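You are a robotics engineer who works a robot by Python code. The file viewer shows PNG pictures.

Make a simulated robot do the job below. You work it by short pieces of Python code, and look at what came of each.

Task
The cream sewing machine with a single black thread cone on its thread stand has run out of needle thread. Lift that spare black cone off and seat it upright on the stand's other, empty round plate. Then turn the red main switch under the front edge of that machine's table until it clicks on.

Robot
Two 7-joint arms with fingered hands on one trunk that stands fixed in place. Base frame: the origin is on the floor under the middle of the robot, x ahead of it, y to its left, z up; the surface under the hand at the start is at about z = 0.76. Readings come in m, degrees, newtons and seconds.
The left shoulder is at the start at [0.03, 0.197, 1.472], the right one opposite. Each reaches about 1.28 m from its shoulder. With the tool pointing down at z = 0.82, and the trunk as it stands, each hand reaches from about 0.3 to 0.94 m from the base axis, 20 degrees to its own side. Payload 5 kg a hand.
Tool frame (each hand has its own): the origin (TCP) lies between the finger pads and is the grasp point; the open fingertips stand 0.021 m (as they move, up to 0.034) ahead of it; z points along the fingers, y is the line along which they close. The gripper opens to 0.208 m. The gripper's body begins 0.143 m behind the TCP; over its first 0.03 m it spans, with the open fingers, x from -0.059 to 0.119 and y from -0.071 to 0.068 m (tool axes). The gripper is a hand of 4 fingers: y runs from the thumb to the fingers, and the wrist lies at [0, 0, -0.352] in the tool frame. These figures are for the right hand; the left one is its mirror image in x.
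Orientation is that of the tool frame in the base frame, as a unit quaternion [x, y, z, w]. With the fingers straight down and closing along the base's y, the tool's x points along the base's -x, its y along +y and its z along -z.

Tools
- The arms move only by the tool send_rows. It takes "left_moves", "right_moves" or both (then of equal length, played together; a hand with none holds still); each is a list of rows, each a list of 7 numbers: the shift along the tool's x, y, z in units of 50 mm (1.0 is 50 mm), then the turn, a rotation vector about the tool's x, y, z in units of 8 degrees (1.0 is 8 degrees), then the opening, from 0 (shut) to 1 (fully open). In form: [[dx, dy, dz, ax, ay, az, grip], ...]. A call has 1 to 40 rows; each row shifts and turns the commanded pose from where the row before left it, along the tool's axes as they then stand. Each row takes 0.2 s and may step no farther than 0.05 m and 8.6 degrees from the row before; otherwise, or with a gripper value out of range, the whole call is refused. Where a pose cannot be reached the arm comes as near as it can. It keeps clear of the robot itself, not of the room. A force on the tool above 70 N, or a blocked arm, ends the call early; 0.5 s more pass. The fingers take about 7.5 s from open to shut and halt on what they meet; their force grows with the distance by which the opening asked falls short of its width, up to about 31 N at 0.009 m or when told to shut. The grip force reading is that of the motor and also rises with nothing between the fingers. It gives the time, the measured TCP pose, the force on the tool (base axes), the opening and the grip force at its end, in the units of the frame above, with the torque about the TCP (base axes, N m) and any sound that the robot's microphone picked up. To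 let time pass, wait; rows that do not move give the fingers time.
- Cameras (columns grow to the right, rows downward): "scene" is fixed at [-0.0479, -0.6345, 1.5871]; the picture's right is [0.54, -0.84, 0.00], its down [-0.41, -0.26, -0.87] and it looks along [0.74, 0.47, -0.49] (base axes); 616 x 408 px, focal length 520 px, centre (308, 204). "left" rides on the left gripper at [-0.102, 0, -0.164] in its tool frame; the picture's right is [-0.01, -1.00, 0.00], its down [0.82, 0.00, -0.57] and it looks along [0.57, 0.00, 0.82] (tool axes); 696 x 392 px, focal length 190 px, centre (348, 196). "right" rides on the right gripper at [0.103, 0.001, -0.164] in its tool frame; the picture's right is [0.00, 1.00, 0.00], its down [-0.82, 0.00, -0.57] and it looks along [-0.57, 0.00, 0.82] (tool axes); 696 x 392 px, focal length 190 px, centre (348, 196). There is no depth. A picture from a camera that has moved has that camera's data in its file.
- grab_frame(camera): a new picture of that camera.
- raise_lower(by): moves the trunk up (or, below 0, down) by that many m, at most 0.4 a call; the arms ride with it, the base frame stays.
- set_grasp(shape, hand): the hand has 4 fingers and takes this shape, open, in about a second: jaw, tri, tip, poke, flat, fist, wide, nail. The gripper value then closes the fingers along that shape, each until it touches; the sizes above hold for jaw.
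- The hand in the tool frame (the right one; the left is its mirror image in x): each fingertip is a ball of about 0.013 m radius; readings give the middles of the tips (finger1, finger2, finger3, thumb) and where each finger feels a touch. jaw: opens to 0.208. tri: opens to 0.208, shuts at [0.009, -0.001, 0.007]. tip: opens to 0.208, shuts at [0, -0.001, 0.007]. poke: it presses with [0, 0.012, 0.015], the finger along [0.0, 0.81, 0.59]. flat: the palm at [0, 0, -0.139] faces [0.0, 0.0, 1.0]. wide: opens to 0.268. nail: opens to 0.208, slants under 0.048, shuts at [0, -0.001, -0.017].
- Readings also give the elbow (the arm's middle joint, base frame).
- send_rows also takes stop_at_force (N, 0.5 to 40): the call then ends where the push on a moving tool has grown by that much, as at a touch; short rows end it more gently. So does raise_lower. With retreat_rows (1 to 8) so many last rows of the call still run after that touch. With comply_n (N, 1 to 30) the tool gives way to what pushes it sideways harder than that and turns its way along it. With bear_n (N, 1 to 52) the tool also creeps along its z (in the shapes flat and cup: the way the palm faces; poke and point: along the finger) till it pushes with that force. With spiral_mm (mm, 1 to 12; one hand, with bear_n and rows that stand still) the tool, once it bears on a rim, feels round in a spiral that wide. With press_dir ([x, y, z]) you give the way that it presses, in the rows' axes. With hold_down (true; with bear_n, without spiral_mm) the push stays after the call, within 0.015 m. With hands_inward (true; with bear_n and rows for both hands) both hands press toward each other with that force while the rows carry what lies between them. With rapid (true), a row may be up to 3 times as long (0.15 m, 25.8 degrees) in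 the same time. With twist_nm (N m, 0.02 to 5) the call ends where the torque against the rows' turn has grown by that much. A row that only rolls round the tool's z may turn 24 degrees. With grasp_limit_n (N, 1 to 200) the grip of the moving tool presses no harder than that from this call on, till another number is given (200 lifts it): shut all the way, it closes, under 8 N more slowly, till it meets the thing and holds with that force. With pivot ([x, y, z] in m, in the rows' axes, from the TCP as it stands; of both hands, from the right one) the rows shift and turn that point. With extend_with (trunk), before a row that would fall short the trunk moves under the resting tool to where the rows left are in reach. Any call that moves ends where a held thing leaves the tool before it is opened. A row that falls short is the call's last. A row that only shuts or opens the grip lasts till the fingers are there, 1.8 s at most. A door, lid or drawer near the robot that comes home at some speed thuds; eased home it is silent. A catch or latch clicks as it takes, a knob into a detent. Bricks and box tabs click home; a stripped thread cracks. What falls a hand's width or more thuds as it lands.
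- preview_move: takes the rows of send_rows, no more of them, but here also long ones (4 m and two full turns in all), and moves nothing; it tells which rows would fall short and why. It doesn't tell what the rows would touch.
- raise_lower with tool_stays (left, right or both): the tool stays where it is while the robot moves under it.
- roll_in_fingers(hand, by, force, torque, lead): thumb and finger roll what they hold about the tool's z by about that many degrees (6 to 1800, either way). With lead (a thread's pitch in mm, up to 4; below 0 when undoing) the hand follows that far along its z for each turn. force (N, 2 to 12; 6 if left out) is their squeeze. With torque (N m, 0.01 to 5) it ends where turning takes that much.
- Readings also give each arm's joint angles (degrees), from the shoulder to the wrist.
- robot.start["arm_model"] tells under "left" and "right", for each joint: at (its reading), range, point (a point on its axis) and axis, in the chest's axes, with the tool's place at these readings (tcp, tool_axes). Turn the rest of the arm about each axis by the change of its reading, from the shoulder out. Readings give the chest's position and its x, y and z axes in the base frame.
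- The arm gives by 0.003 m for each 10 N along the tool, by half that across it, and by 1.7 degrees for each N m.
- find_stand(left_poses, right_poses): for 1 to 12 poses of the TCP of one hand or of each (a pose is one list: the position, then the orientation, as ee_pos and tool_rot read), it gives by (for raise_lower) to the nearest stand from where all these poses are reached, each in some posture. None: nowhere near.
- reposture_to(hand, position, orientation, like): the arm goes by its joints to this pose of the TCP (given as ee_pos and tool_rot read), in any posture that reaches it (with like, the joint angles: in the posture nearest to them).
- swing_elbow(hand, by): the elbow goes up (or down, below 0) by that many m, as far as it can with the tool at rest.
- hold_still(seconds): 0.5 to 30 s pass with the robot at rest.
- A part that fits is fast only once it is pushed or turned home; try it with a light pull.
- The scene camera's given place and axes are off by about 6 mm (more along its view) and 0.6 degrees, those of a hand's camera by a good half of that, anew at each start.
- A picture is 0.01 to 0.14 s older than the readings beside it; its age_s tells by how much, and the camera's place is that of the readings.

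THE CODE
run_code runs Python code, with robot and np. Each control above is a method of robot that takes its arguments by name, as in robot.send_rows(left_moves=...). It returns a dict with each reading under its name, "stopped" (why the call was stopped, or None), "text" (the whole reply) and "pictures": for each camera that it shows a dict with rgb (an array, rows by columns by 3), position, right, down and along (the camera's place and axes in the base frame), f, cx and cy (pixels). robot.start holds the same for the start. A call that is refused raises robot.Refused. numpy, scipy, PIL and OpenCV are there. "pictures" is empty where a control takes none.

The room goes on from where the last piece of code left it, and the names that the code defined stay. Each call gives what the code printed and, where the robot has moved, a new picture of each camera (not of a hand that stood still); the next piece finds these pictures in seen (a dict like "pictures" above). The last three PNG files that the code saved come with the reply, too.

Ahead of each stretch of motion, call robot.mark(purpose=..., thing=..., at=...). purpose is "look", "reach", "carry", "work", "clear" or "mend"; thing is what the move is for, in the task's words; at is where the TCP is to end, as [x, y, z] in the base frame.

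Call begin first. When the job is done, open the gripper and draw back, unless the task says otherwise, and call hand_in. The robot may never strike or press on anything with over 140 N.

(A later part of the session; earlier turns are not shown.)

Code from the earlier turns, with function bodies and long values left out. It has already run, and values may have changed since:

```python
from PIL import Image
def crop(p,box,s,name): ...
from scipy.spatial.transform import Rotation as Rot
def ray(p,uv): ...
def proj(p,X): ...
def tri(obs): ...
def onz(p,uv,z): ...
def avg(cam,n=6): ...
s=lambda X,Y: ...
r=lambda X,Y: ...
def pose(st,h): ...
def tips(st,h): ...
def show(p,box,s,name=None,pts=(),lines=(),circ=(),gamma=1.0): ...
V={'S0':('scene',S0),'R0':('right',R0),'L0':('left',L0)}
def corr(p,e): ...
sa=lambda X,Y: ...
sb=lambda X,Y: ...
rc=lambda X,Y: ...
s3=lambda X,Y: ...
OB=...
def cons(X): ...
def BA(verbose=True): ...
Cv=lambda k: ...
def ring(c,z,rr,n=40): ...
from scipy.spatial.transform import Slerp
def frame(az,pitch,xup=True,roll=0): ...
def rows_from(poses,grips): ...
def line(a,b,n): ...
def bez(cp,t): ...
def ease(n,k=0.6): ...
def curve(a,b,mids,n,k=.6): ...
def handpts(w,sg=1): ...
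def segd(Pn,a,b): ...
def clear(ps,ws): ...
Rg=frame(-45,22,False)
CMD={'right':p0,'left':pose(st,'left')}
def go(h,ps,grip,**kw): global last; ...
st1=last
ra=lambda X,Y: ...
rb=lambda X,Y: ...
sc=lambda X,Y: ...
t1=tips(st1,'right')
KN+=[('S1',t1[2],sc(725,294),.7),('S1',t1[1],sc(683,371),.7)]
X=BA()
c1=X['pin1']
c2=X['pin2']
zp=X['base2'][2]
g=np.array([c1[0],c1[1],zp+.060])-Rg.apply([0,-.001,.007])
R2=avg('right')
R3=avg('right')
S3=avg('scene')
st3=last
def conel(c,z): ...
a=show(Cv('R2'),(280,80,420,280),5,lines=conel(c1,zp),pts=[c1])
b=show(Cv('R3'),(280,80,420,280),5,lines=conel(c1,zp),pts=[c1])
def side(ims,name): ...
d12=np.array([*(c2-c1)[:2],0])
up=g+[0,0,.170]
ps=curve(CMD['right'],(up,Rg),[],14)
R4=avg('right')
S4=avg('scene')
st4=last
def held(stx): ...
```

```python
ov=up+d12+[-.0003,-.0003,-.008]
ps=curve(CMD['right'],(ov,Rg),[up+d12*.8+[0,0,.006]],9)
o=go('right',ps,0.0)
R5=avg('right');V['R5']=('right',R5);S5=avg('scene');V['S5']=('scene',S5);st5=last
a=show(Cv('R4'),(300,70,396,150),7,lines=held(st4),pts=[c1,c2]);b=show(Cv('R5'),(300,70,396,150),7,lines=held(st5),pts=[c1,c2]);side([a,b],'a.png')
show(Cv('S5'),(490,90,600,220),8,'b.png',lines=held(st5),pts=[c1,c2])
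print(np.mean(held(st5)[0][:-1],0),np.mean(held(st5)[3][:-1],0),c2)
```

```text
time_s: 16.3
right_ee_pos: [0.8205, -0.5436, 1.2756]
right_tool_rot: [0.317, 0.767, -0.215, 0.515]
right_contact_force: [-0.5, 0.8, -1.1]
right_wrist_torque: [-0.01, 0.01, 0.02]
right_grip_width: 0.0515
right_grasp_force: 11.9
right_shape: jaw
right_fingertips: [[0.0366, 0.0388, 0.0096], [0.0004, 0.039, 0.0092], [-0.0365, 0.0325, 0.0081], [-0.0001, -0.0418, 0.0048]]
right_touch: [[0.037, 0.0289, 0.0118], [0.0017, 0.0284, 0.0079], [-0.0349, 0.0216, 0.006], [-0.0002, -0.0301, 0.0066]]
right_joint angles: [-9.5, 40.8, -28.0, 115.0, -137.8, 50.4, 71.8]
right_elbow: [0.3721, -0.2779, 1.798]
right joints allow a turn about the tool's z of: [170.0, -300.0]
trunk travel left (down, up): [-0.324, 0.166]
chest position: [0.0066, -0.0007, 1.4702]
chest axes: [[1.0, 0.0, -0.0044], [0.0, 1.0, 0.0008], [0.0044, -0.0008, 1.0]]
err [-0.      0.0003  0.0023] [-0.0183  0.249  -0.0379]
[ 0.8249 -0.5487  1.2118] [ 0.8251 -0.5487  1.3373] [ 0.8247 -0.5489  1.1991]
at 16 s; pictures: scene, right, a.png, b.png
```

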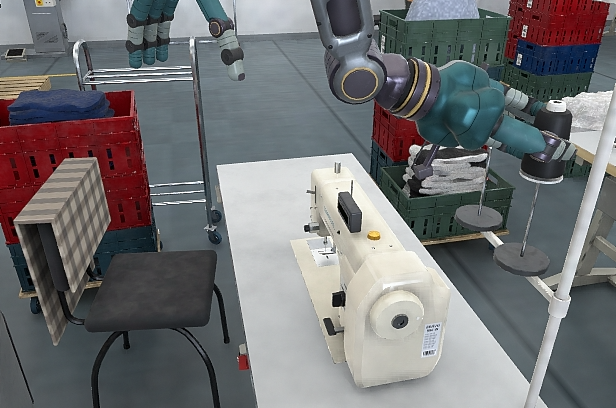

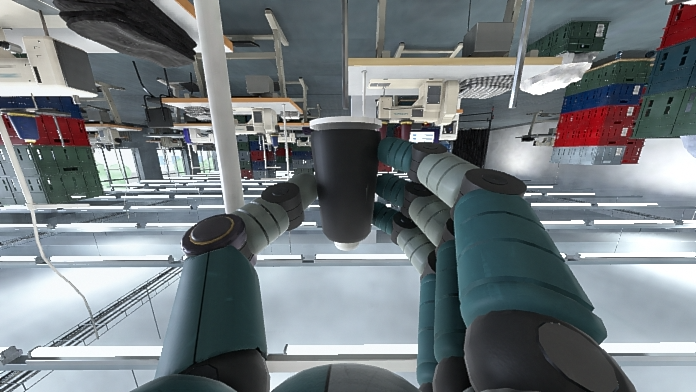

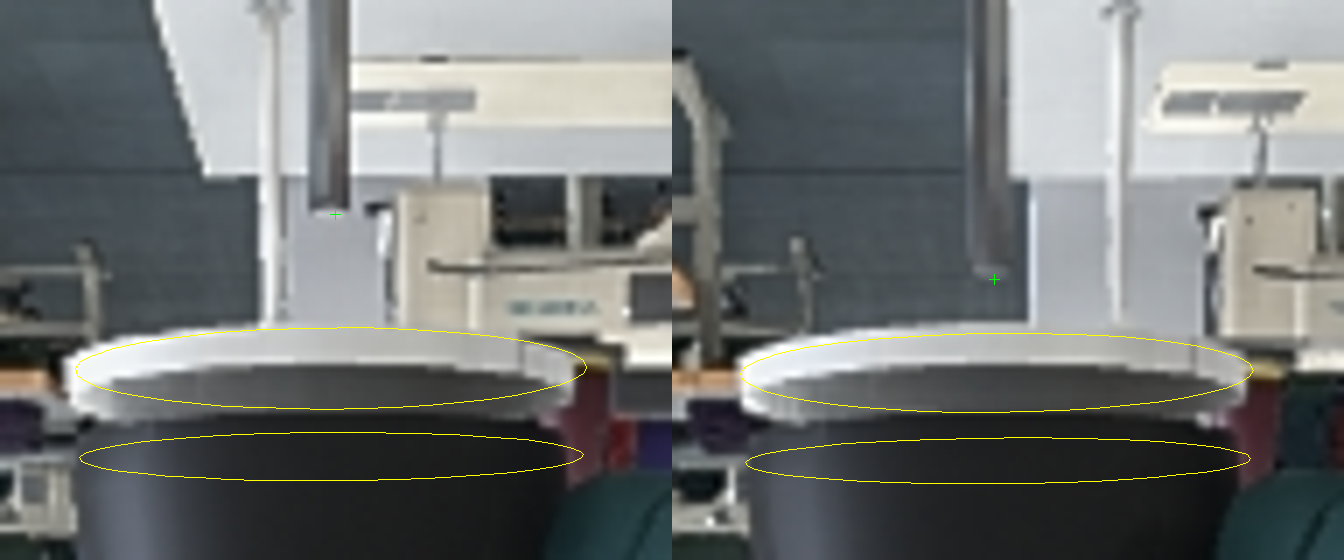

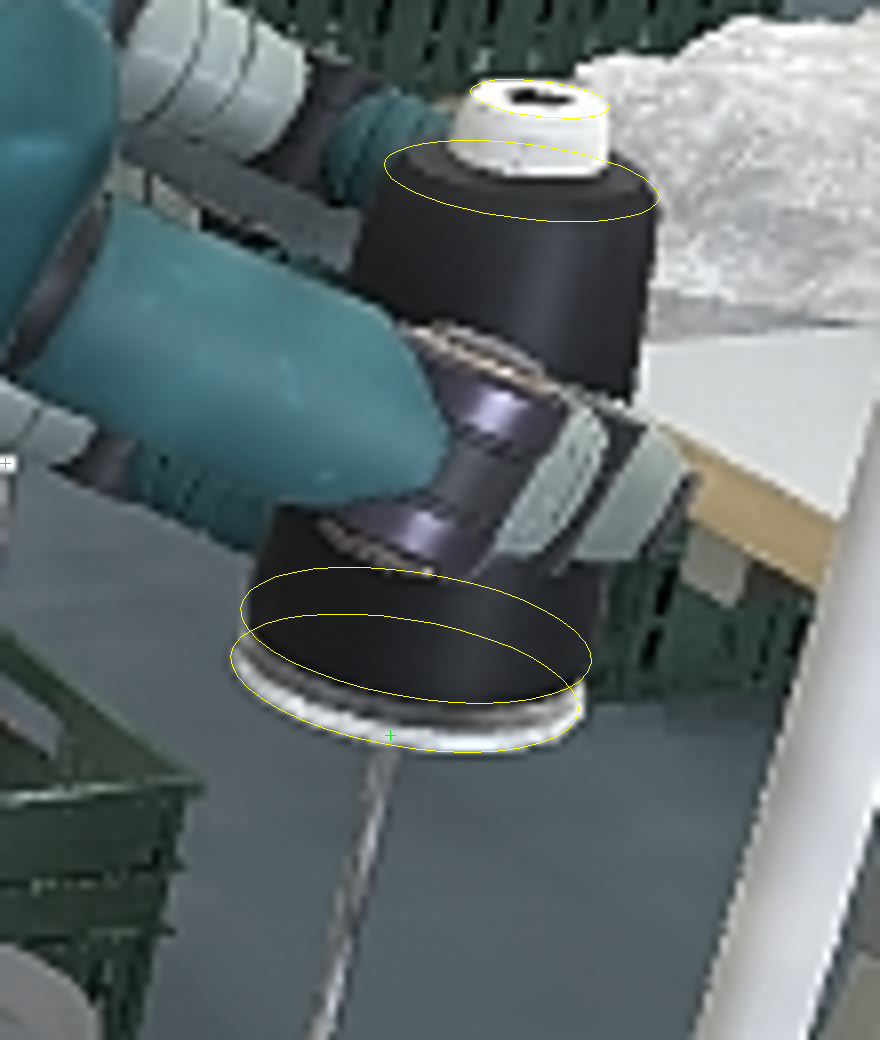

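```python
dn=ov+[0,0,-.1635]
ps=line(CMD['right'],(dn,Rg),33)
o=go('right',ps,0.0,stop_at_force=4)
R6=avg('right');V['R6']=('right',R6);S6=avg('scene');V['S6']=('scene',S6);st6=last
a=show(Cv('R3'),(280,80,420,280),5,lines=conel(c1,zp),pts=[c1]);b=show(Cv('R6'),(280,80,420,280),5,lines=conel(c2,zp),pts=[c2]);side([a,b],'a.png')
show(Cv('S6'),(376,150,616,320),5,'b.png',lines=conel(c2,zp))
```

```text
time_s: 23.2
right_ee_pos: [0.8196, -0.5431, 1.1126]
right_tool_rot: [0.315, 0.767, -0.214, 0.517]
right_contact_force: [-0.6, 0.7, 1.2]
right_wrist_torque: [-0.01, 0.01, -0.03]
right_grip_width: 0.0508
right_grasp_force: 11.9
right_shape: jaw
right_fingertips: [[0.0367, 0.0397, 0.0079], [0.0001, 0.0385, 0.0082], [-0.0369, 0.0322, 0.0089], [0.0001, -0.0426, 0.0057]]
right_touch: [[0.0366, 0.0285, 0.0112], [0.0005, 0.0279, 0.0068], [-0.0351, 0.022, 0.0059], [0.0004, -0.0299, 0.0069]]
right_joint angles: [-1.5, 58.4, -24.7, 108.6, -143.3, 58.3, 83.7]
right_elbow: [0.457, -0.2772, 1.6738]
right joints allow a turn about the tool's z of: [140.0, -330.0]
trunk travel left (down, up): [-0.324, 0.166]
chest position: [0.0068, -0.0008, 1.4703]
chest axes: [[1.0, 0.0, -0.0046], [0.0, 1.0, 0.0008], [0.0046, -0.0008, 1.0]]
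err [-0.0009  0.0008  0.0028] [-0.1216  0.0861  0.2458]
at 23 s; pictures: scene, right, a.png, b.png
```

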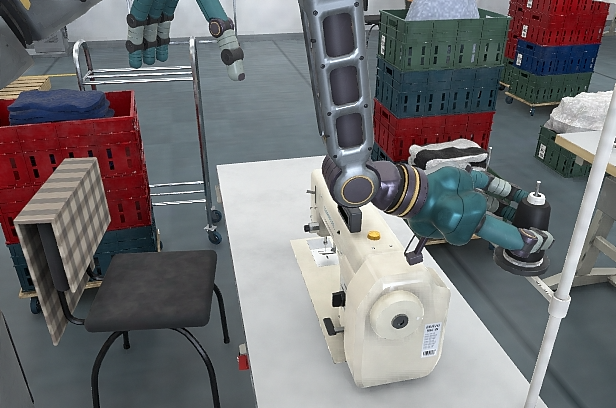

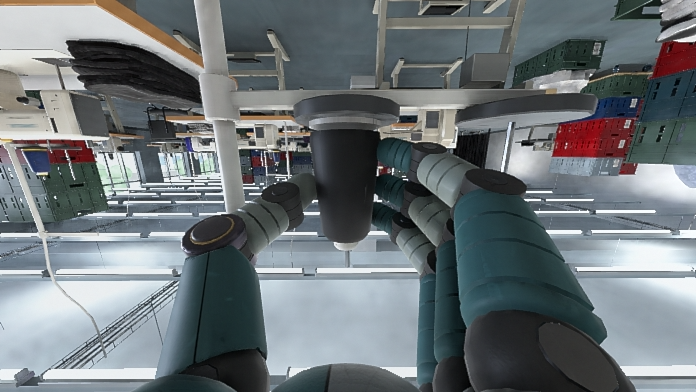

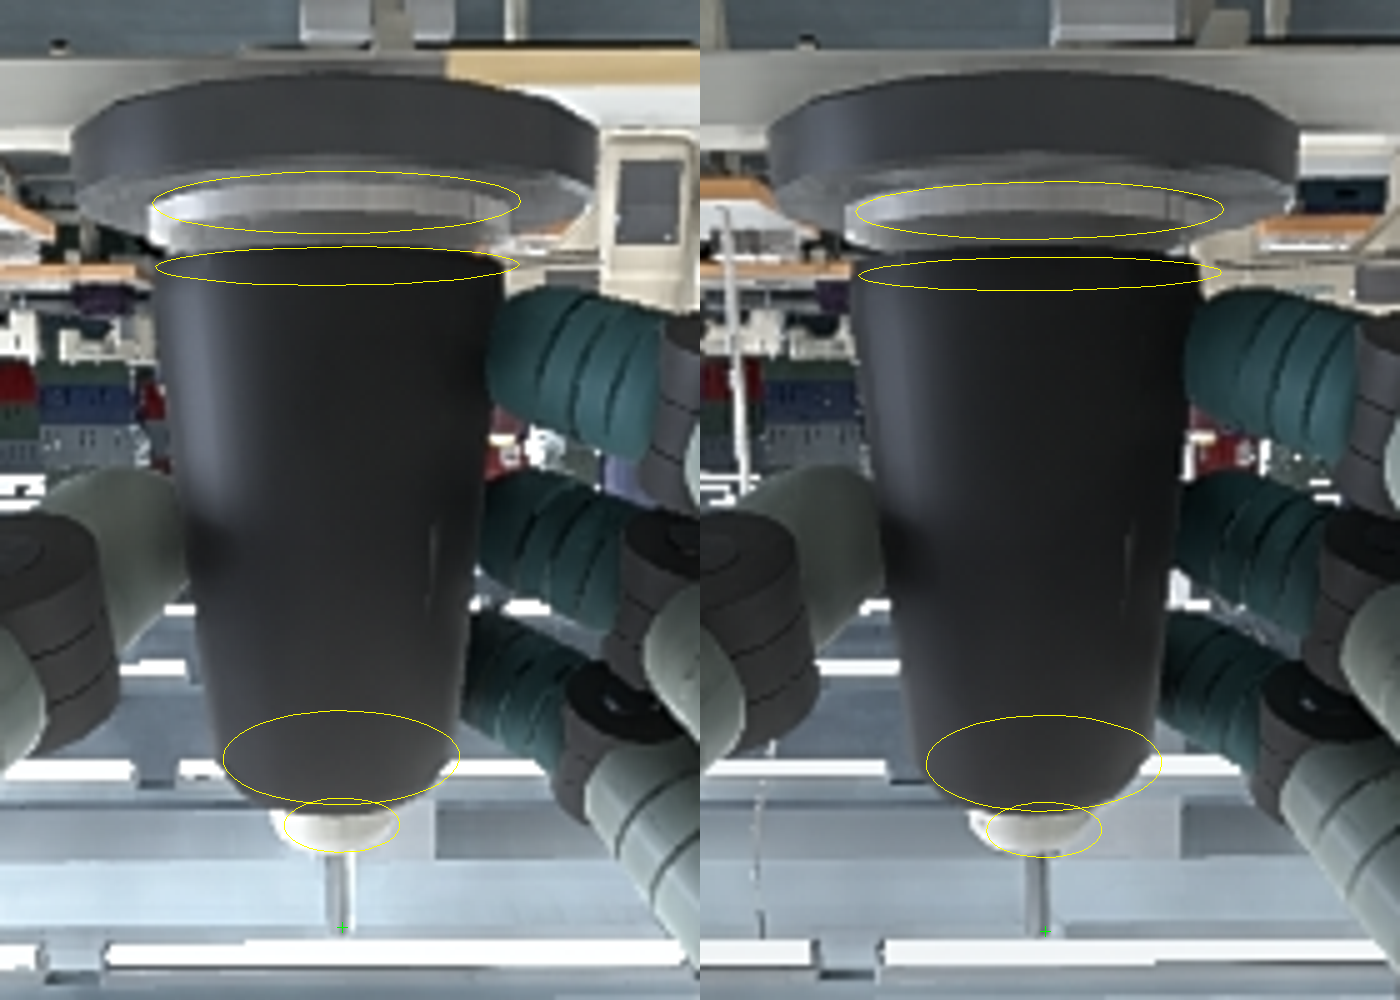

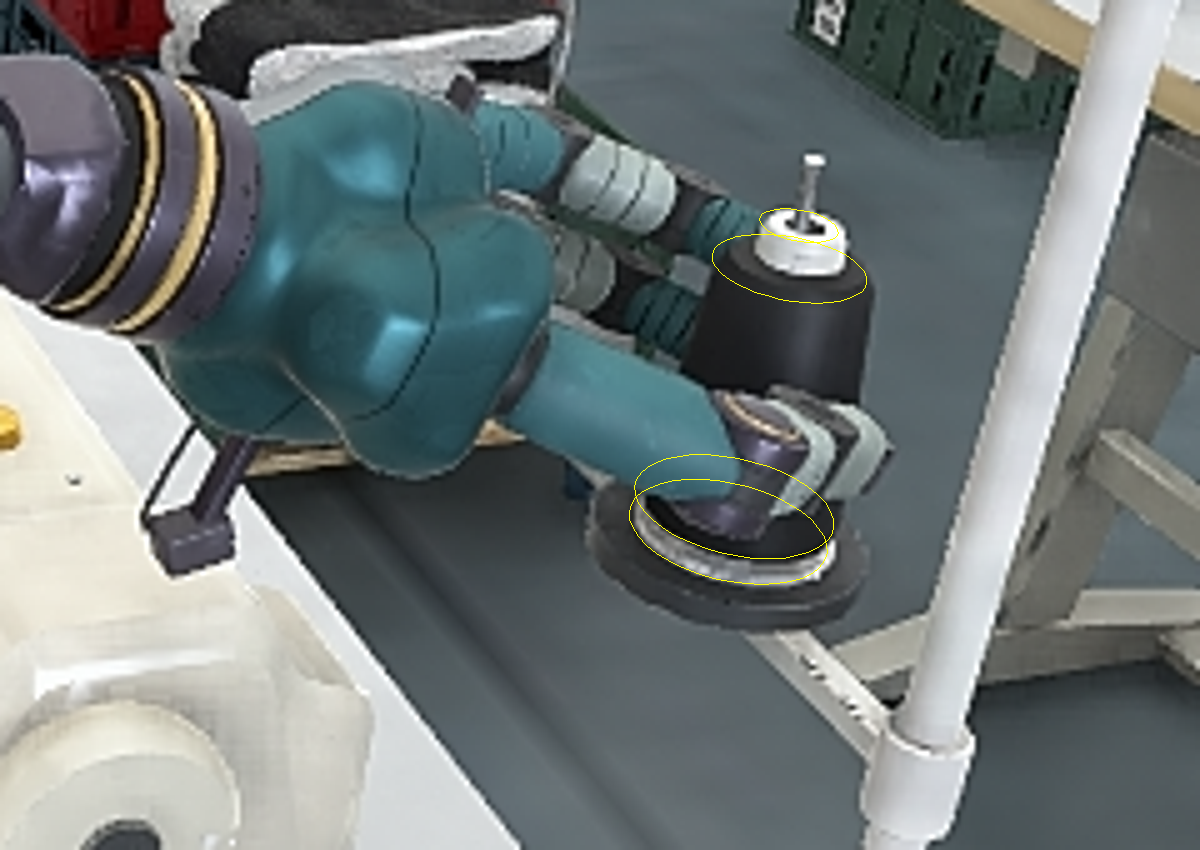

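```python
back=dn-Rg.apply([0,0,.14])+[0,0,.04]
robot.mark(purpose='clear',thing='black thread cone',at=back.tolist())
ps=[CMD['right']]+curve(CMD['right'],(back,Rg),[dn-Rg.apply([0,0,.08])+[0,0,.005]],9)
o=go('right',ps,.088/.208)
S7=avg('scene',10);V['S7']=('scene',S7)
print('cloth low corner',tri([(Cv('S0'),(56,345)),(Cv('L0'),(244,120))]))
print('seat near front',tri([(Cv('S0'),(207,324)),(Cv('L0'),(303,48))]))
print('seat near back',tri([(Cv('S0'),(86,328)),(Cv('L0'),(248,106))]))
print('cloth far top',tri([(Cv('S0'),(96,158)),(Cv('R0'),(654,75))]))
show(Cv('S7'),(225,335,265,380),20,'a.png',gamma=.7)
show(Cv('S7'),(436,130,616,330),5,'b.png')
```

```text
time_s: 26.8
right_ee_pos: [0.73, -0.4503, 1.2023]
right_tool_rot: [0.316, 0.767, -0.214, 0.516]
right_contact_force: [-0.6, 0.5, -0.2]
right_wrist_torque: [0.01, 0.03, 0.03]
right_grip_width: 0.0861
right_grasp_force: 0.0
right_shape: jaw
right_fingertips: [[0.0368, 0.0557, 0.0079], [0.0002, 0.0562, 0.0088], [-0.0367, 0.0565, 0.009], [0.0, -0.0591, 0.0063]]
right_joint angles: [-12.1, 46.8, -23.0, 128.0, -136.4, 65.8, 82.7]
right_elbow: [0.4009, -0.2413, 1.7735]
right joints allow a turn about the tool's z of: [150.0, -330.0]
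trunk travel left (down, up): [-0.324, 0.166]
chest position: [0.0045, -0.0004, 1.4693]
chest axes: [[1.0, 0.0, -0.0041], [0.0, 1.0, 0.0004], [0.0041, -0.0004, 1.0]]
err [0.0013 0.0019 0.0001] [-0.0261  0.1494  0.1336]
cloth low corner (array([0.5616, 0.6811, 0.4188]), [array([-0.,  0.]), array([ 0., -0.])])
seat near front (array([0.8695, 0.3218, 0.4438]), [array([ 1.1, -0. ]), array([-0.6,  0.7])])
seat near back (array([0.6378, 0.6213, 0.459 ]), [array([0.3, 0.1]), array([-0.1,  0.1])])
cloth far top (array([0.5683, 0.1621, 1.0801]), [array([44. , 41.2]), array([143.6, -25.6])])
at 27 s; pictures: scene, right, a.png, b.png
```

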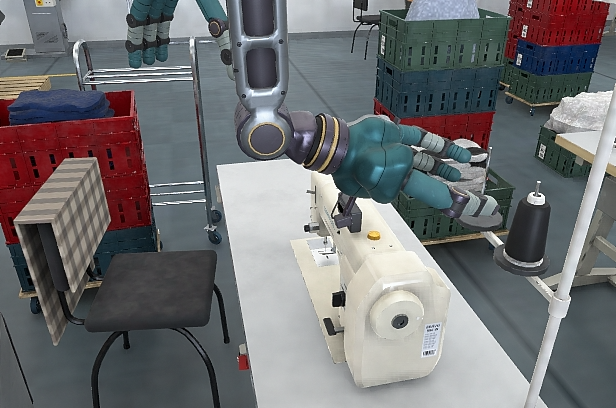

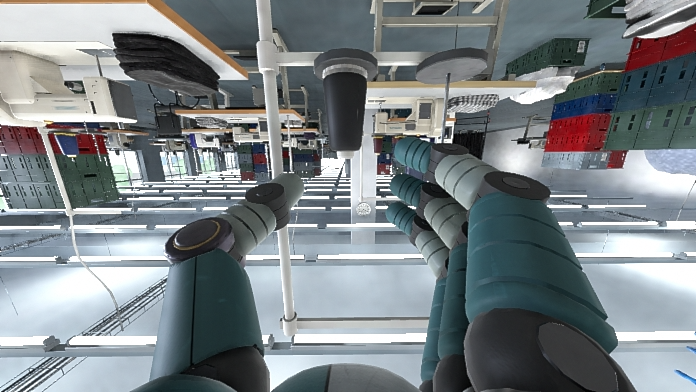

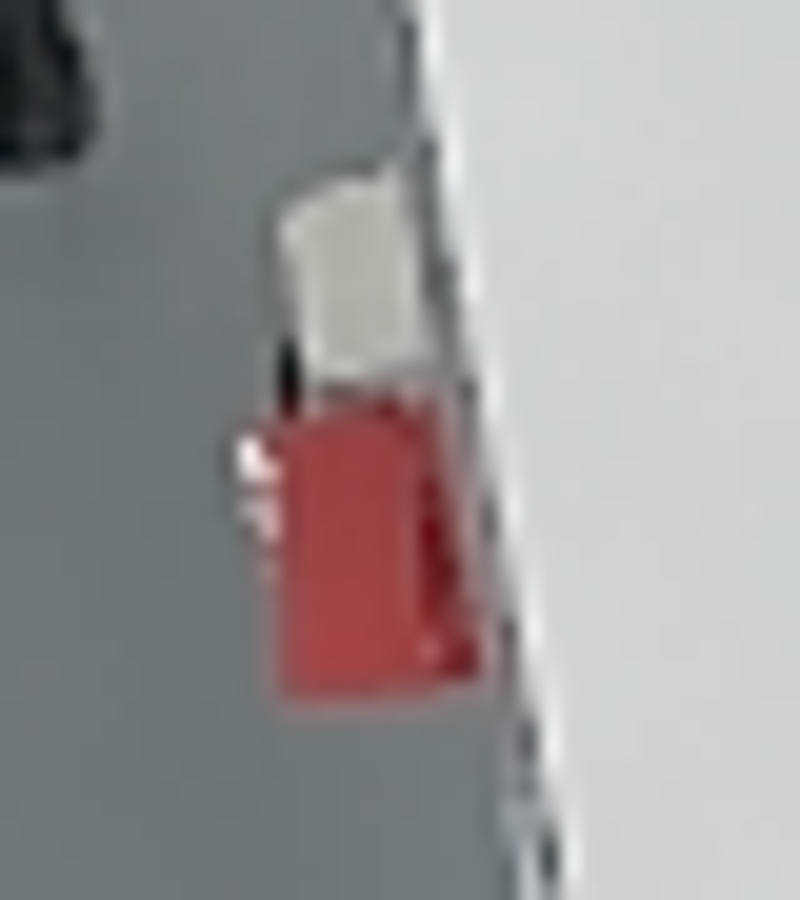

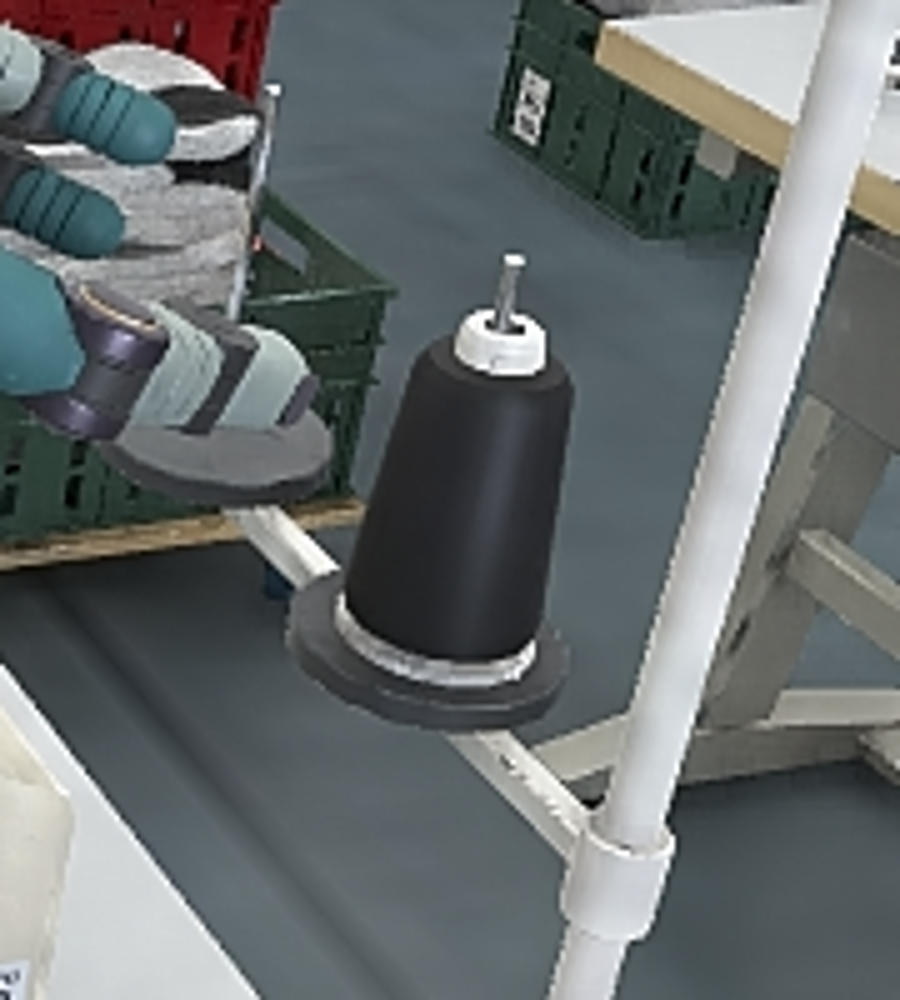

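```python
for uv in [(56,163),(135,200),(72,225),(47,222)]:print('left table',onz(Cv('L0'),uv,.76))
for uv in [(328,155),(403,155)]:print('base',onz(Cv('L0'),uv,.3))
sw=X['sw'].copy()
Rs=frame(-45,0,False);print(Rs.as_matrix())
pre=sw-Rs.apply([0,0,.085])+[0,0,-.005]
pl=pose(last,'left');print(pl[0],CMD['left'][0])
ps=curve(CMD['left'],(pre,Rs),[[.62,.15,1.1],pre-Rs.apply([0,0,.06])+[0,0,.08]],28,k=.5)
for p,R in ps[::2]:
    h,rr=handpts(.15,-1);H=p+R.apply(h);dd=(0.678-(H[:,0]-H[:,1]))/2**.5
    print(p,'table %.3f'%(np.hypot(np.maximum(dd,0),np.maximum(H[:,2]-.76,0))-rr).min(),'wrist',H[-1])
rows=rows_from(ps,[.25]*28);print(np.linalg.norm(np.array(rows)[:,:3],axis=1).max())
for a in (100,-100):
    print(robot.preview_move(left_moves=rows+[[0,0,1.6,0,0,0,.25],[0,0,0,0,0,a/8,.25]])['text'])
```

```text
left table [0.4642 1.3438 0.76  ]
left table [0.273  1.1367 0.76  ]
left table [0.1087 1.5655 0.76  ]
left table [0.1297 1.6758 0.76  ]
base [0.3136 0.2488 0.3   ]
base [ 0.3169 -0.2552  0.3   ]
[[ 0.      0.7071  0.7071]
 [ 0.      0.7071 -0.7071]
 [-1.      0.      0.    ]]
[0.7172 0.1285 1.3368] [0.7187 0.1292 1.3368]
[0.7187 0.1292 1.3368] table 0.555 wrist [0.7201 0.1292 1.6888]
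[0.706  0.1313 1.3057] table 0.526 wrist [0.685  0.1409 1.6569]
[0.6895 0.1325 1.2634] table 0.487 wrist [0.64   0.1554 1.6112]
[0.6703 0.1318 1.2112] table 0.439 wrist [0.5877 0.1716 1.551 ]
[0.6493 0.1284 1.1505] table 0.384 wrist [0.5315 0.1884 1.4768]
[0.6279 0.1222 1.0839] table 0.323 wrist [0.475  0.2051 1.3899]
[0.6074 0.1131 1.0142] table 0.261 wrist [0.4218 0.2206 1.2933]
[0.5892 0.1017 0.9449] table 0.202 wrist [0.3753 0.2346 1.1909]
[0.5742 0.0888 0.8793] table 0.151 wrist [0.3383 0.2464 1.0876]
[0.5635 0.0754 0.8204] table 0.113 wrist [0.3122 0.256  0.9882]
[0.5572 0.0623 0.7706] table 0.094 wrist [0.2976 0.2634 0.8974]
[0.5552 0.0505 0.731 ] table 0.091 wrist [0.2932 0.2687 0.8186]
[0.5568 0.0404 0.7019] table 0.087 wrist [0.2971 0.2722 0.7542]
[0.5607 0.0325 0.6824] table 0.081 wrist [0.3061 0.2744 0.705 ]
[0.5655 0.0268 0.6706] table 0.077 wrist [0.3166 0.2757 0.6706]
0.734802390149053
left hand would fall short: row 27, 28, 29, 30 (row 27: joint 2 at its end (1 is at the shoulder); short by 0.003 m and 1.0 degrees; the last pose is in reach with the trunk moved by -0.05 m; with extend_with the robot looks for a place from which the rows are in reach)
left fingertips at the last pose, as now bent (base frame): [[0.588, -0.075, 0.78], [0.614, -0.049, 0.787], [0.639, -0.023, 0.793], [0.642, -0.019, 0.554]]
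left hand would fall short: row 27, 28, 29, 30 (row 27: joint 2 at its end (1 is at the shoulder); short by 0.003 m and 1.0 degrees; the last pose is in reach with the trunk moved by -0.05 m; with extend_with the robot looks for a place from which the rows are in reach)
left fingertips at the last pose, as now bent (base frame): [[0.64, -0.024, 0.55], [0.615, -0.049, 0.556], [0.589, -0.075, 0.563], [0.641, -0.019, 0.79]]
at 27 s; pictures: scene
```

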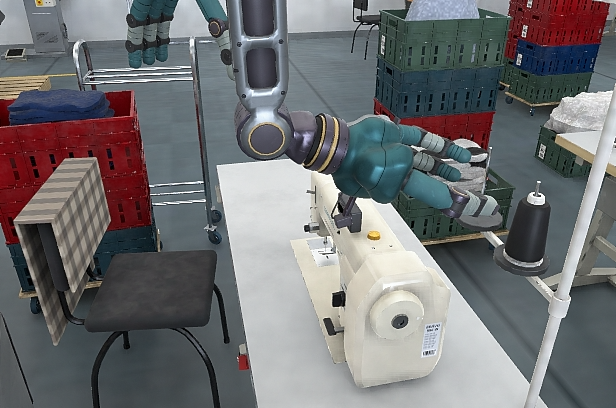

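```python
for dz in (.05,.08,.11):
    pr=pre+[0,0,dz]
    ps=curve(CMD['left'],(pr,Rs),[[.62,.15,1.02+dz],pr-Rs.apply([0,0,.06])+[0,0,.08]],26,k=.5)
    rows=rows_from(ps,[.25]*28)
    for a in (110,-110):
        print(dz,a,robot.preview_move(left_moves=rows+[[0,0,1.7,0,0,0,.25],[0,0,0,0,0,a/8,.25],[0,0,-2,0,0,0,.25]])['text'].split('\n')[0])
```

```text
0.05 110 every row is in reach
0.05 -110 every row is in reach
0.08 110 every row is in reach
0.08 -110 every row is in reach
0.11 110 every row is in reach
0.11 -110 every row is in reach
at 27 s; pictures: scene
```

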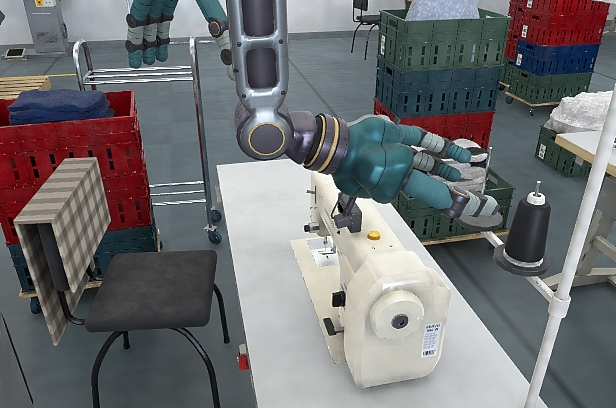

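```python
robot.mark(purpose='reach',thing='red main switch',at=sw.tolist())
o=robot.raise_lower(by=-.08,tool_stays='right');print(o['stopped'],o['right_ee_pos'],o['left_ee_pos'])
o=robot.set_grasp(shape='tip',hand='left');print(o['text'])
CMD['left']=pose(o,'left')
ps=curve(CMD['left'],(pre,Rs),[[.62,.15,1.02],pre-Rs.apply([0,0,.06])+[0,0,.08]],26,k=.5)
pv=robot.preview_move(left_moves=rows_from(ps,[.25]*28))['text'];print(pv)
if pv.startswith('every row'):
    o=go('left',ps,.055/.208)
```

```text
None [0.7283, -0.4518, 1.2037] [0.7179, 0.1288, 1.2565]
time_s: 29.6
left_ee_pos: [0.718, 0.129, 1.2561]
left_tool_rot: [0.0, 1.0, 0.001, -0.002]
left_contact_force: [0.3, -0.2, -0.2]
left_wrist_torque: [0.04, 0.0, 0.02]
left_grip_width: 0.208
left_grasp_force: 0.0
left_shape: tip
left_fingertips: [[-0.0371, 0.1615, -0.0165], [-0.0002, 0.1167, 0.0077], [0.036, 0.1605, -0.0164], [0.0002, -0.1206, 0.0064]]
left_joint angles: [-21.5, 33.6, -14.4, 88.4, -13.5, 62.6, 105.9]
left_elbow: [0.3107, 0.2339, 1.7797]
right_ee_pos: [0.7285, -0.4519, 1.2033]
right_tool_rot: [0.316, 0.767, -0.214, 0.516]
right_contact_force: [0.1, 0.5, 0.2]
right_wrist_torque: [0.03, 0.01, -0.01]
right_grip_width: 0.0861
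right_grasp_force: 0.0
right_shape: jaw
right_fingertips: [[0.0368, 0.0557, 0.0079], [0.0002, 0.0562, 0.0088], [-0.0367, 0.0565, 0.009], [0.0, -0.0591, 0.0063]]
right_joint angles: [-16.8, 36.9, -25.0, 130.2, -132.7, 61.6, 74.8]
right_elbow: [0.3383, -0.2499, 1.7541]
trunk travel left (down, up): [-0.244, 0.246]
chest position: [0.0054, 0.0002, 1.3904]
chest axes: [[1.0, 0.0, -0.0041], [0.0, 1.0, 0.0004], [0.0041, -0.0004, 1.0]]
every row is in reach
left fingertips at the last pose, as now bent (base frame): [[0.669, 0.153, 0.709], [0.655, 0.104, 0.672], [0.669, 0.153, 0.635], [0.486, -0.063, 0.672]]
time_s: 36.0
left_ee_pos: [0.5657, 0.0251, 0.6715]
left_tool_rot: [0.27, 0.653, -0.272, 0.654]
left_contact_force: [0.1, 0.7, 0.4]
left_wrist_torque: [-0.04, 0.0, -0.05]
left_grip_width: 0.0567
left_grasp_force: 0.1
left_shape: tip
left_fingertips: [[-0.0372, 0.1646, -0.0201], [-0.0006, 0.0407, 0.008], [0.0366, 0.1639, -0.0197], [-0.0001, -0.0431, 0.005]]
left_joint angles: [29.1, 112.7, -17.7, 76.6, -66.7, -95.2, 72.7]
left_elbow: [0.3945, 0.3275, 1.107]
left joints allow a turn about the tool's z of: [250.0, -100.0]
trunk travel left (down, up): [-0.244, 0.246]
chest position: [0.0046, -0.0013, 1.3895]
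chest axes: [[1.0, 0.0, -0.0035], [0.0, 1.0, 0.0001], [0.0035, -0.0001, 1.0]]
err [ 0.0002 -0.0017  0.0009] [-0.1806 -0.0128 -0.0466]
at 36 s; pictures: scene, left
```

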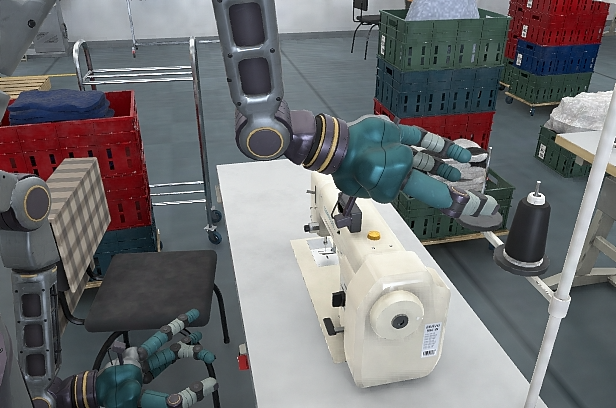

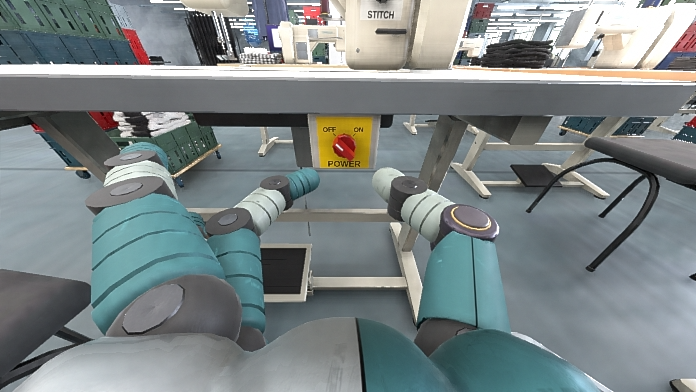

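```python
L8=avg('left',10);V['L8']=('left',L8);S8=avg('scene',10);V['S8']=('scene',S8);st8=last
t8=tips(st8,'left')
show(Cv('L8'),(304,108,384,176),14,'a.png',pts=[sw])
show(Cv('L8'),(270,140,420,220),8,'b.png',circ=[(t,.013) for t in t8])
show(Cv('S8'),(160,300,270,408),9,'c.png',circ=[(t,.013) for t in t8],pts=[sw])
```

```text
at 36 s; pictures: a.png, b.png, c.png
```

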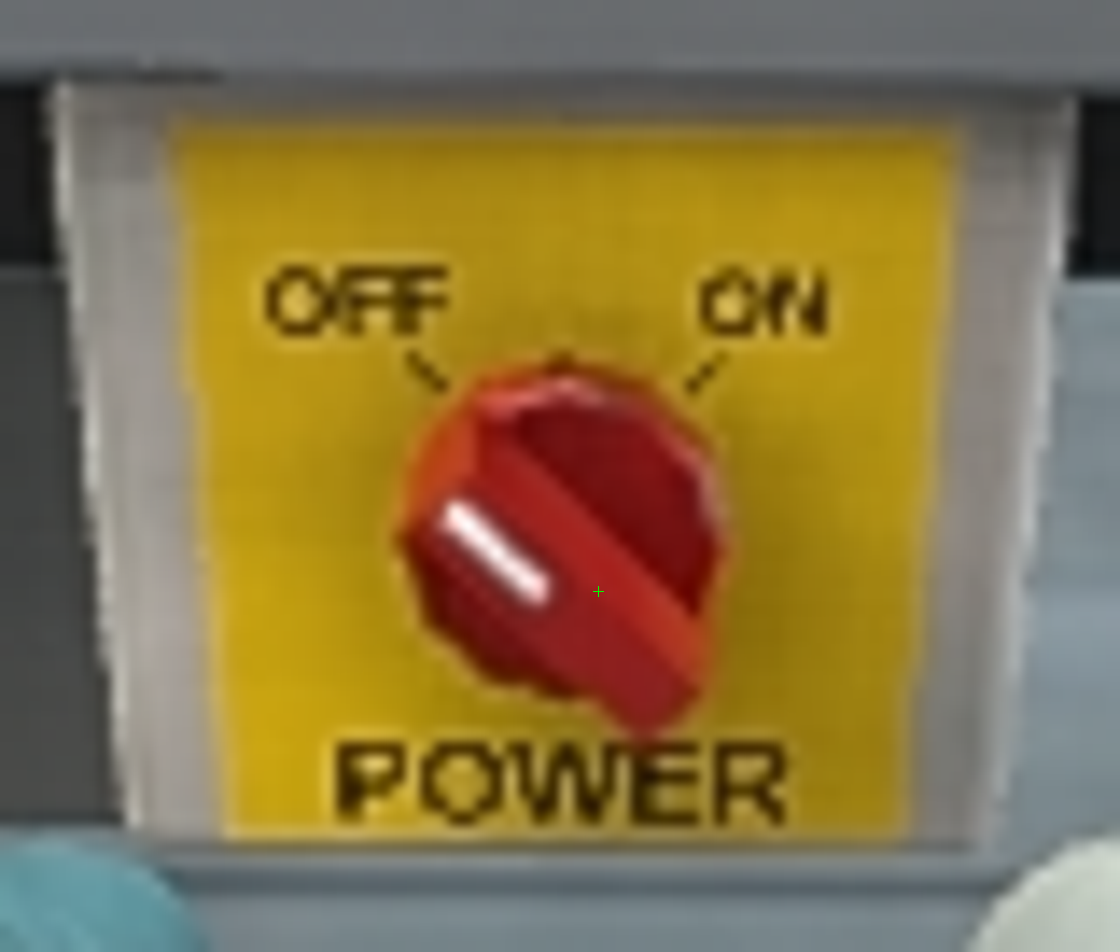

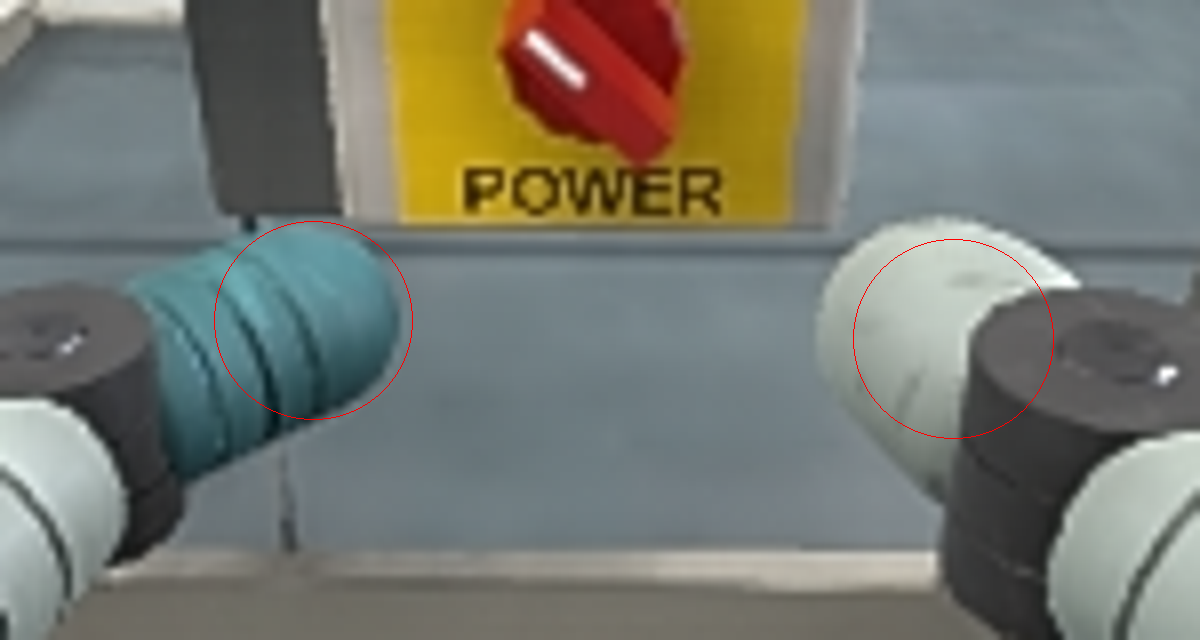

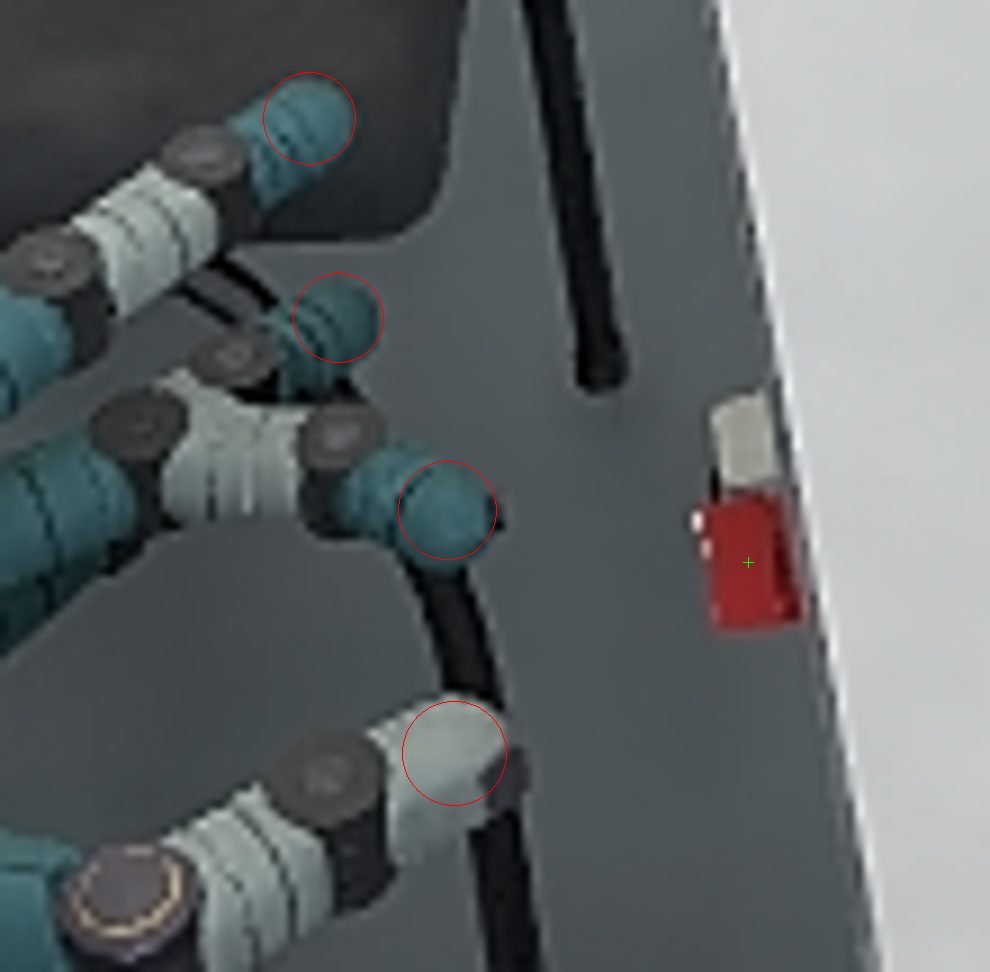

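```python
la=lambda X,Y:(304+X/14,108+Y/14); s9=lambda X,Y:(160+X/9,300+Y/9); s20=lambda X,Y:(225+X/20,335+Y/20)
OB.pop('sw',None)
OB['mark']=[('L8',la(496,553)),('S7',s20(259,490),.7),('L0',(382.6,121.1),.6)]
KN+=[('S8',t8[0],s9(307,123),.5),('S8',t8[2],s9(335,321),.5),('S8',t8[1],s9(446,517),.5),('L8',t8[1],(270+298/8,140+322/8),.7)]
X=BA()
n=np.array([1,-1,0])/2**.5; e=np.array([-1,-1,0])/2**.5  # into the panel, viewer's right
def onn(p,uv,d):
    o,r_=ray(p,uv);return o+r_*(d-o@n)/(r_@n)
loc=lambda P_:np.array([P_@e,P_[2],P_@n])
df=X['mark']@n+.0007;print('front depth',df,'tcp',loc(pose(st8,'left')[0]))
cs=[onn(Cv('L8'),la(*q),df) for q in [(397,537),(465,478),(703,690),(645,745)]]
for c in cs:print(loc(c))
kc=np.mean(cs,0);print('centre',kc,loc(kc))
for dd in (.02,.025,.03):
    print(dd,[loc(onn(Cv('L8'),la(*q),df+dd))[:2] for q in [(170,125),(960,128),(905,840),(225,838),(428,373),(705,375)]])
up_=np.array([0,0,1.])
def knob(ang,L=.039,t=.011,dp=.018):
    a=np.radians(ang);u=np.sin(a)*e+np.cos(a)*up_;v=np.cos(a)*e-np.sin(a)*up_
    q=[kc+u*i*L/2+v*j*t/2 for i,j in[(1,1),(1,-1),(-1,-1),(-1,1),(1,1)]]
    return [q,[x+n*dp for x in q],[kc+n*dp+.017*(e*np.cos(b)+up_*np.sin(b)) for b in np.linspace(0,6.29,30)]]
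show(Cv('L8'),(304,108,384,176),12,'a.png',lines=knob(-45),pts=[kc])
show(Cv('S8'),(225,335,265,380),20,'b.png',lines=knob(-45),pts=[kc],gamma=.7)
# table edge direction from the hand camera
print([loc(onz(Cv('S0'),uv,.76)) for uv in [(217,165),(257,405)]])
```

```text
scene [ 0.0038  0.0072 -0.0035] [0.8622 0.2239 0.1091]
right [-0.0001 -0.0052  0.0064] [0.2731 0.0136 0.3449]
left [ 0.0014  0.0017 -0.0005] [-0.127   0.5273 -0.0428]
pin1 [ 0.9338 -0.4389  1.1992] [0.0008 0.0009 0.0008] [[0.1, -0.0], [0.1, -0.1], [-0.0, -0.0]]
ctop [ 0.9351 -0.4391  1.1742] [0.0011 0.0009 0.001 ] [[0.1, -0.2], [0.0, -0.2], [-0.0, -0.2]]
pin2 [ 0.8248 -0.5487  1.1991] [0.0008 0.0008 0.001 ] [[0.1, -0.1], [0.1, -0.1]]
base2 [ 0.8248 -0.5486  1.0488] [0.0008 0.0009 0.0012] [[-0.4, 0.1], [-0.2, 0.1], [0.2, -0.1], [-0.1, -0.1]]
sc1 [ 0.7538 -0.2869  1.0136] [0.001  0.0009 0.0012] [[0.0, -0.1], [-0.1, 0.2], [-0.1, 0.2]]
sc2 [ 0.78   -0.3132  1.0133] [0.001  0.0009 0.0012] [[-0.0, -0.1], [-0.2, 0.1], [-0.1, 0.1]]
yel [ 0.7928 -0.2687  1.021 ] [0.0023 0.0017 0.0024] [[0.3, 0.2], [0.5, 0.1]]
hw [ 0.6366 -0.3987  0.9637] [0.0014 0.001  0.0019] [[0.0, 0.0], [0.0, 0.0]]
lab1 [ 0.706  -0.4243  0.9212] [0.0018 0.0013 0.0023] [[0.3, 0.1], [0.7, -0.0]]
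lab2 [ 0.729  -0.4495  0.9187] [0.0019 0.001  0.0023] [[-0.1, -0.0], [-0.2, 0.0]]
ntc [ 2.3603 -0.4141  0.7664] [0.1433 0.0133 0.0504] [[0.1, -0.1], [0.2, -0.1]]
crl [ 4.0823 -0.1767  0.0309] [0.5148 0.0566 0.1978] [[-0.1, 0.0], [-0.2, 0.1]]
mark [ 0.6243 -0.021   0.6829] [0.0014 0.0013 0.001 ] [[0.1, 0.0], [0.2, -0.5], [-0.5, -0.0]]
[[-0.3, 0.3], [0.1, -0.1], [-0.2, -0.7], [-0.4, 0.7], [0.1, 0.6], [-2.1, 0.6], [-1.5, 0.9], [0.5, 0.5], [-0.4, -0.8], [-0.7, 0.3], [0.0, 0.8], [0.0, -0.0], [0.1, 0.2], [-0.2, -0.2], [0.1, -0.2]]
front depth 0.4569895194767931 tcp [-0.4178  0.6715  0.3823]
[-0.4359  0.6841  0.457 ]
[-0.4294  0.6897  0.457 ]
[-0.4069  0.6692  0.457 ]
[-0.4124  0.6634  0.457 ]
centre [ 0.6209 -0.0253  0.6766] [-0.4212  0.6766  0.457 ]
0.02 [array([-0.4569,  0.7157]), array([-0.3839,  0.7163]), array([-0.3836,  0.6434]), array([-0.457,  0.643]), array([-0.4338,  0.6932]), array([-0.4068,  0.6933])]
0.025 [array([-0.4577,  0.7146]), array([-0.3833,  0.7152]), array([-0.3829,  0.6409]), array([-0.4578,  0.6405]), array([-0.4341,  0.6916]), array([-0.4066,  0.6917])]
0.03 [array([-0.4584,  0.7135]), array([-0.3826,  0.7141]), array([-0.3822,  0.6384]), array([-0.4585,  0.638 ]), array([-0.4343,  0.6901]), array([-0.4064,  0.6902])]
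[array([-1.3873,  0.76  ,  0.4802]), array([-0.2186,  0.76  ,  0.4759])]
at 36 s; pictures: a.png, b.png
```

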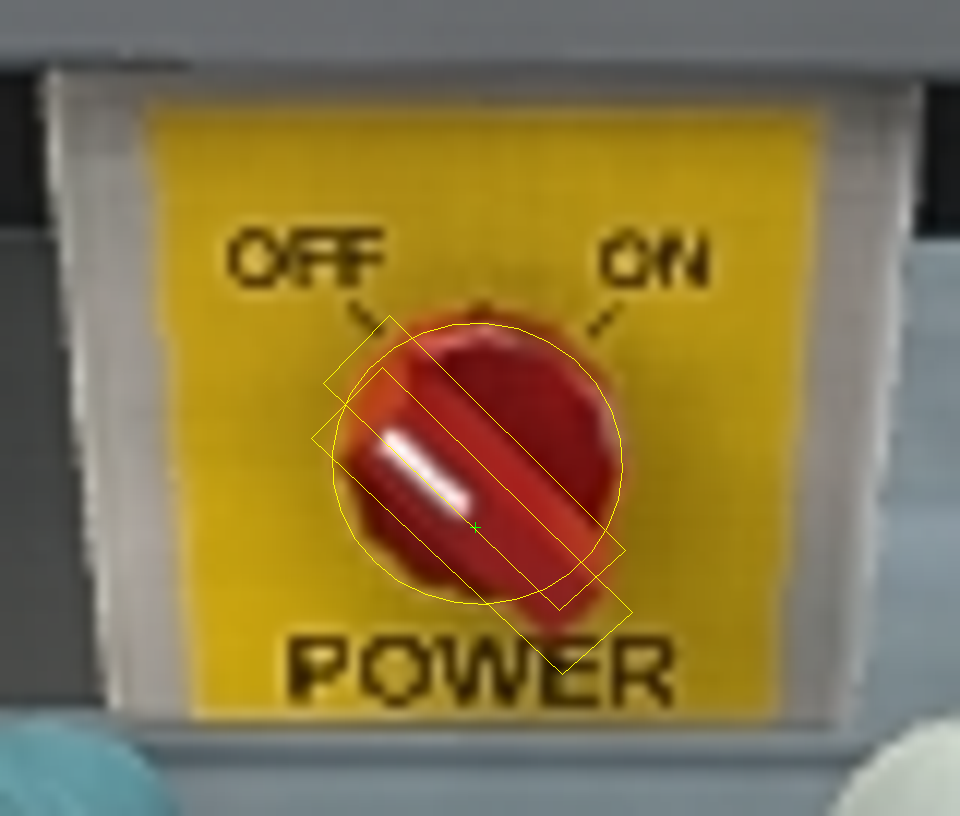

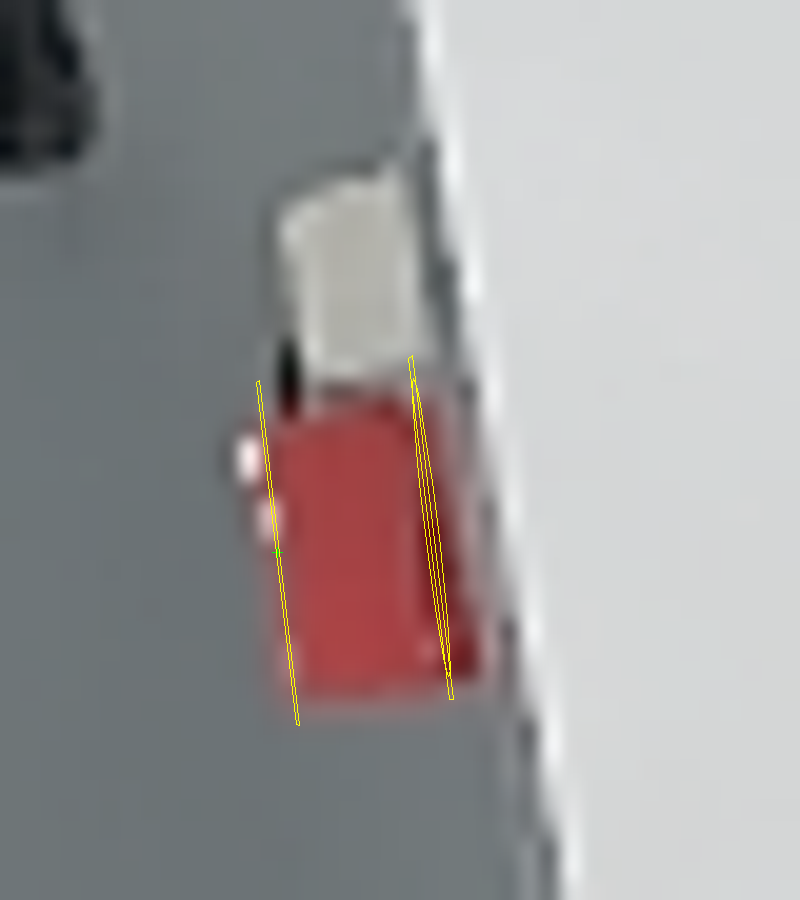

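```python
ks=-.4207*e+.677*up_+.4515*n
Rk=frame(-45,0,False,roll=-45)
off=pose(st8,'left')[0]-CMD['left'][0];print(ks,off)
robot.mark(purpose='reach',thing='red main switch',at=ks.tolist())
kt=ks-off*.7
a=CMD['left'];sl=Slerp([0,1],Rot.concatenate([a[1],Rk]))
ps=[(bez([a[0],kt-n*.035,kt],t),sl(min(1,t*1.15))) for t in ease(12,.4)]
o=go('left',ps,.026/.208,stop_at_force=4)
L9=avg('left');V['L9']=('left',L9);S9=avg('scene');V['S9']=('scene',S9);st9=last
print(loc(pose(last,'left')[0]),[loc(t) for t in tips(last,'left')])
p,R=pose(last,'left')
show(Cv('L9'),(290,130,410,230),9,'a.png',lines=knob(-45,.032,.009,.016),pts=[p+R.apply([0,0,.006])])
show(Cv('S9'),(190,310,280,408),9,'b.png')
```

```text
[ 0.6167 -0.0218  0.677 ] [ 0.0002 -0.0017  0.0009]
time_s: 39.5
left_ee_pos: [0.6149, -0.0224, 0.6782]
left_tool_rot: [0.001, 0.705, -0.502, 0.501]
left_contact_force: [-0.7, -0.7, -0.7]
left_wrist_torque: [-0.04, -0.01, -0.02]
left_grip_width: 0.0269
left_grasp_force: 0.0
left_shape: tip
left_fingertips: [[-0.0372, 0.1646, -0.0201], [-0.0004, 0.0259, 0.0083], [0.0366, 0.1639, -0.0197], [-0.0002, -0.0289, 0.005]]
left_joint angles: [29.3, 112.1, -9.4, 74.1, -69.2, -86.8, 117.3]
left_elbow: [0.3977, 0.3228, 1.1115]
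left joints allow a turn about the tool's z of: [300.0, -50.0]
trunk travel left (down, up): [-0.244, 0.246]
chest position: [0.0048, -0.0013, 1.3895]
chest axes: [[1.0, 0.0, -0.0037], [0.0, 1.0, 0.0001], [0.0037, -0.0001, 1.0]]
err [-0.0017 -0.0018  0.0018] [-0.2255 -0.259  -0.1383]
[-0.419   0.6782  0.4506] [array([-0.5617,  0.5881,  0.4314]), array([-0.4375,  0.6602,  0.4591]), array([-0.5091,  0.5363,  0.432 ]), array([-0.3986,  0.6988,  0.4555])]
at 39 s; pictures: scene, left, a.png, b.png
```

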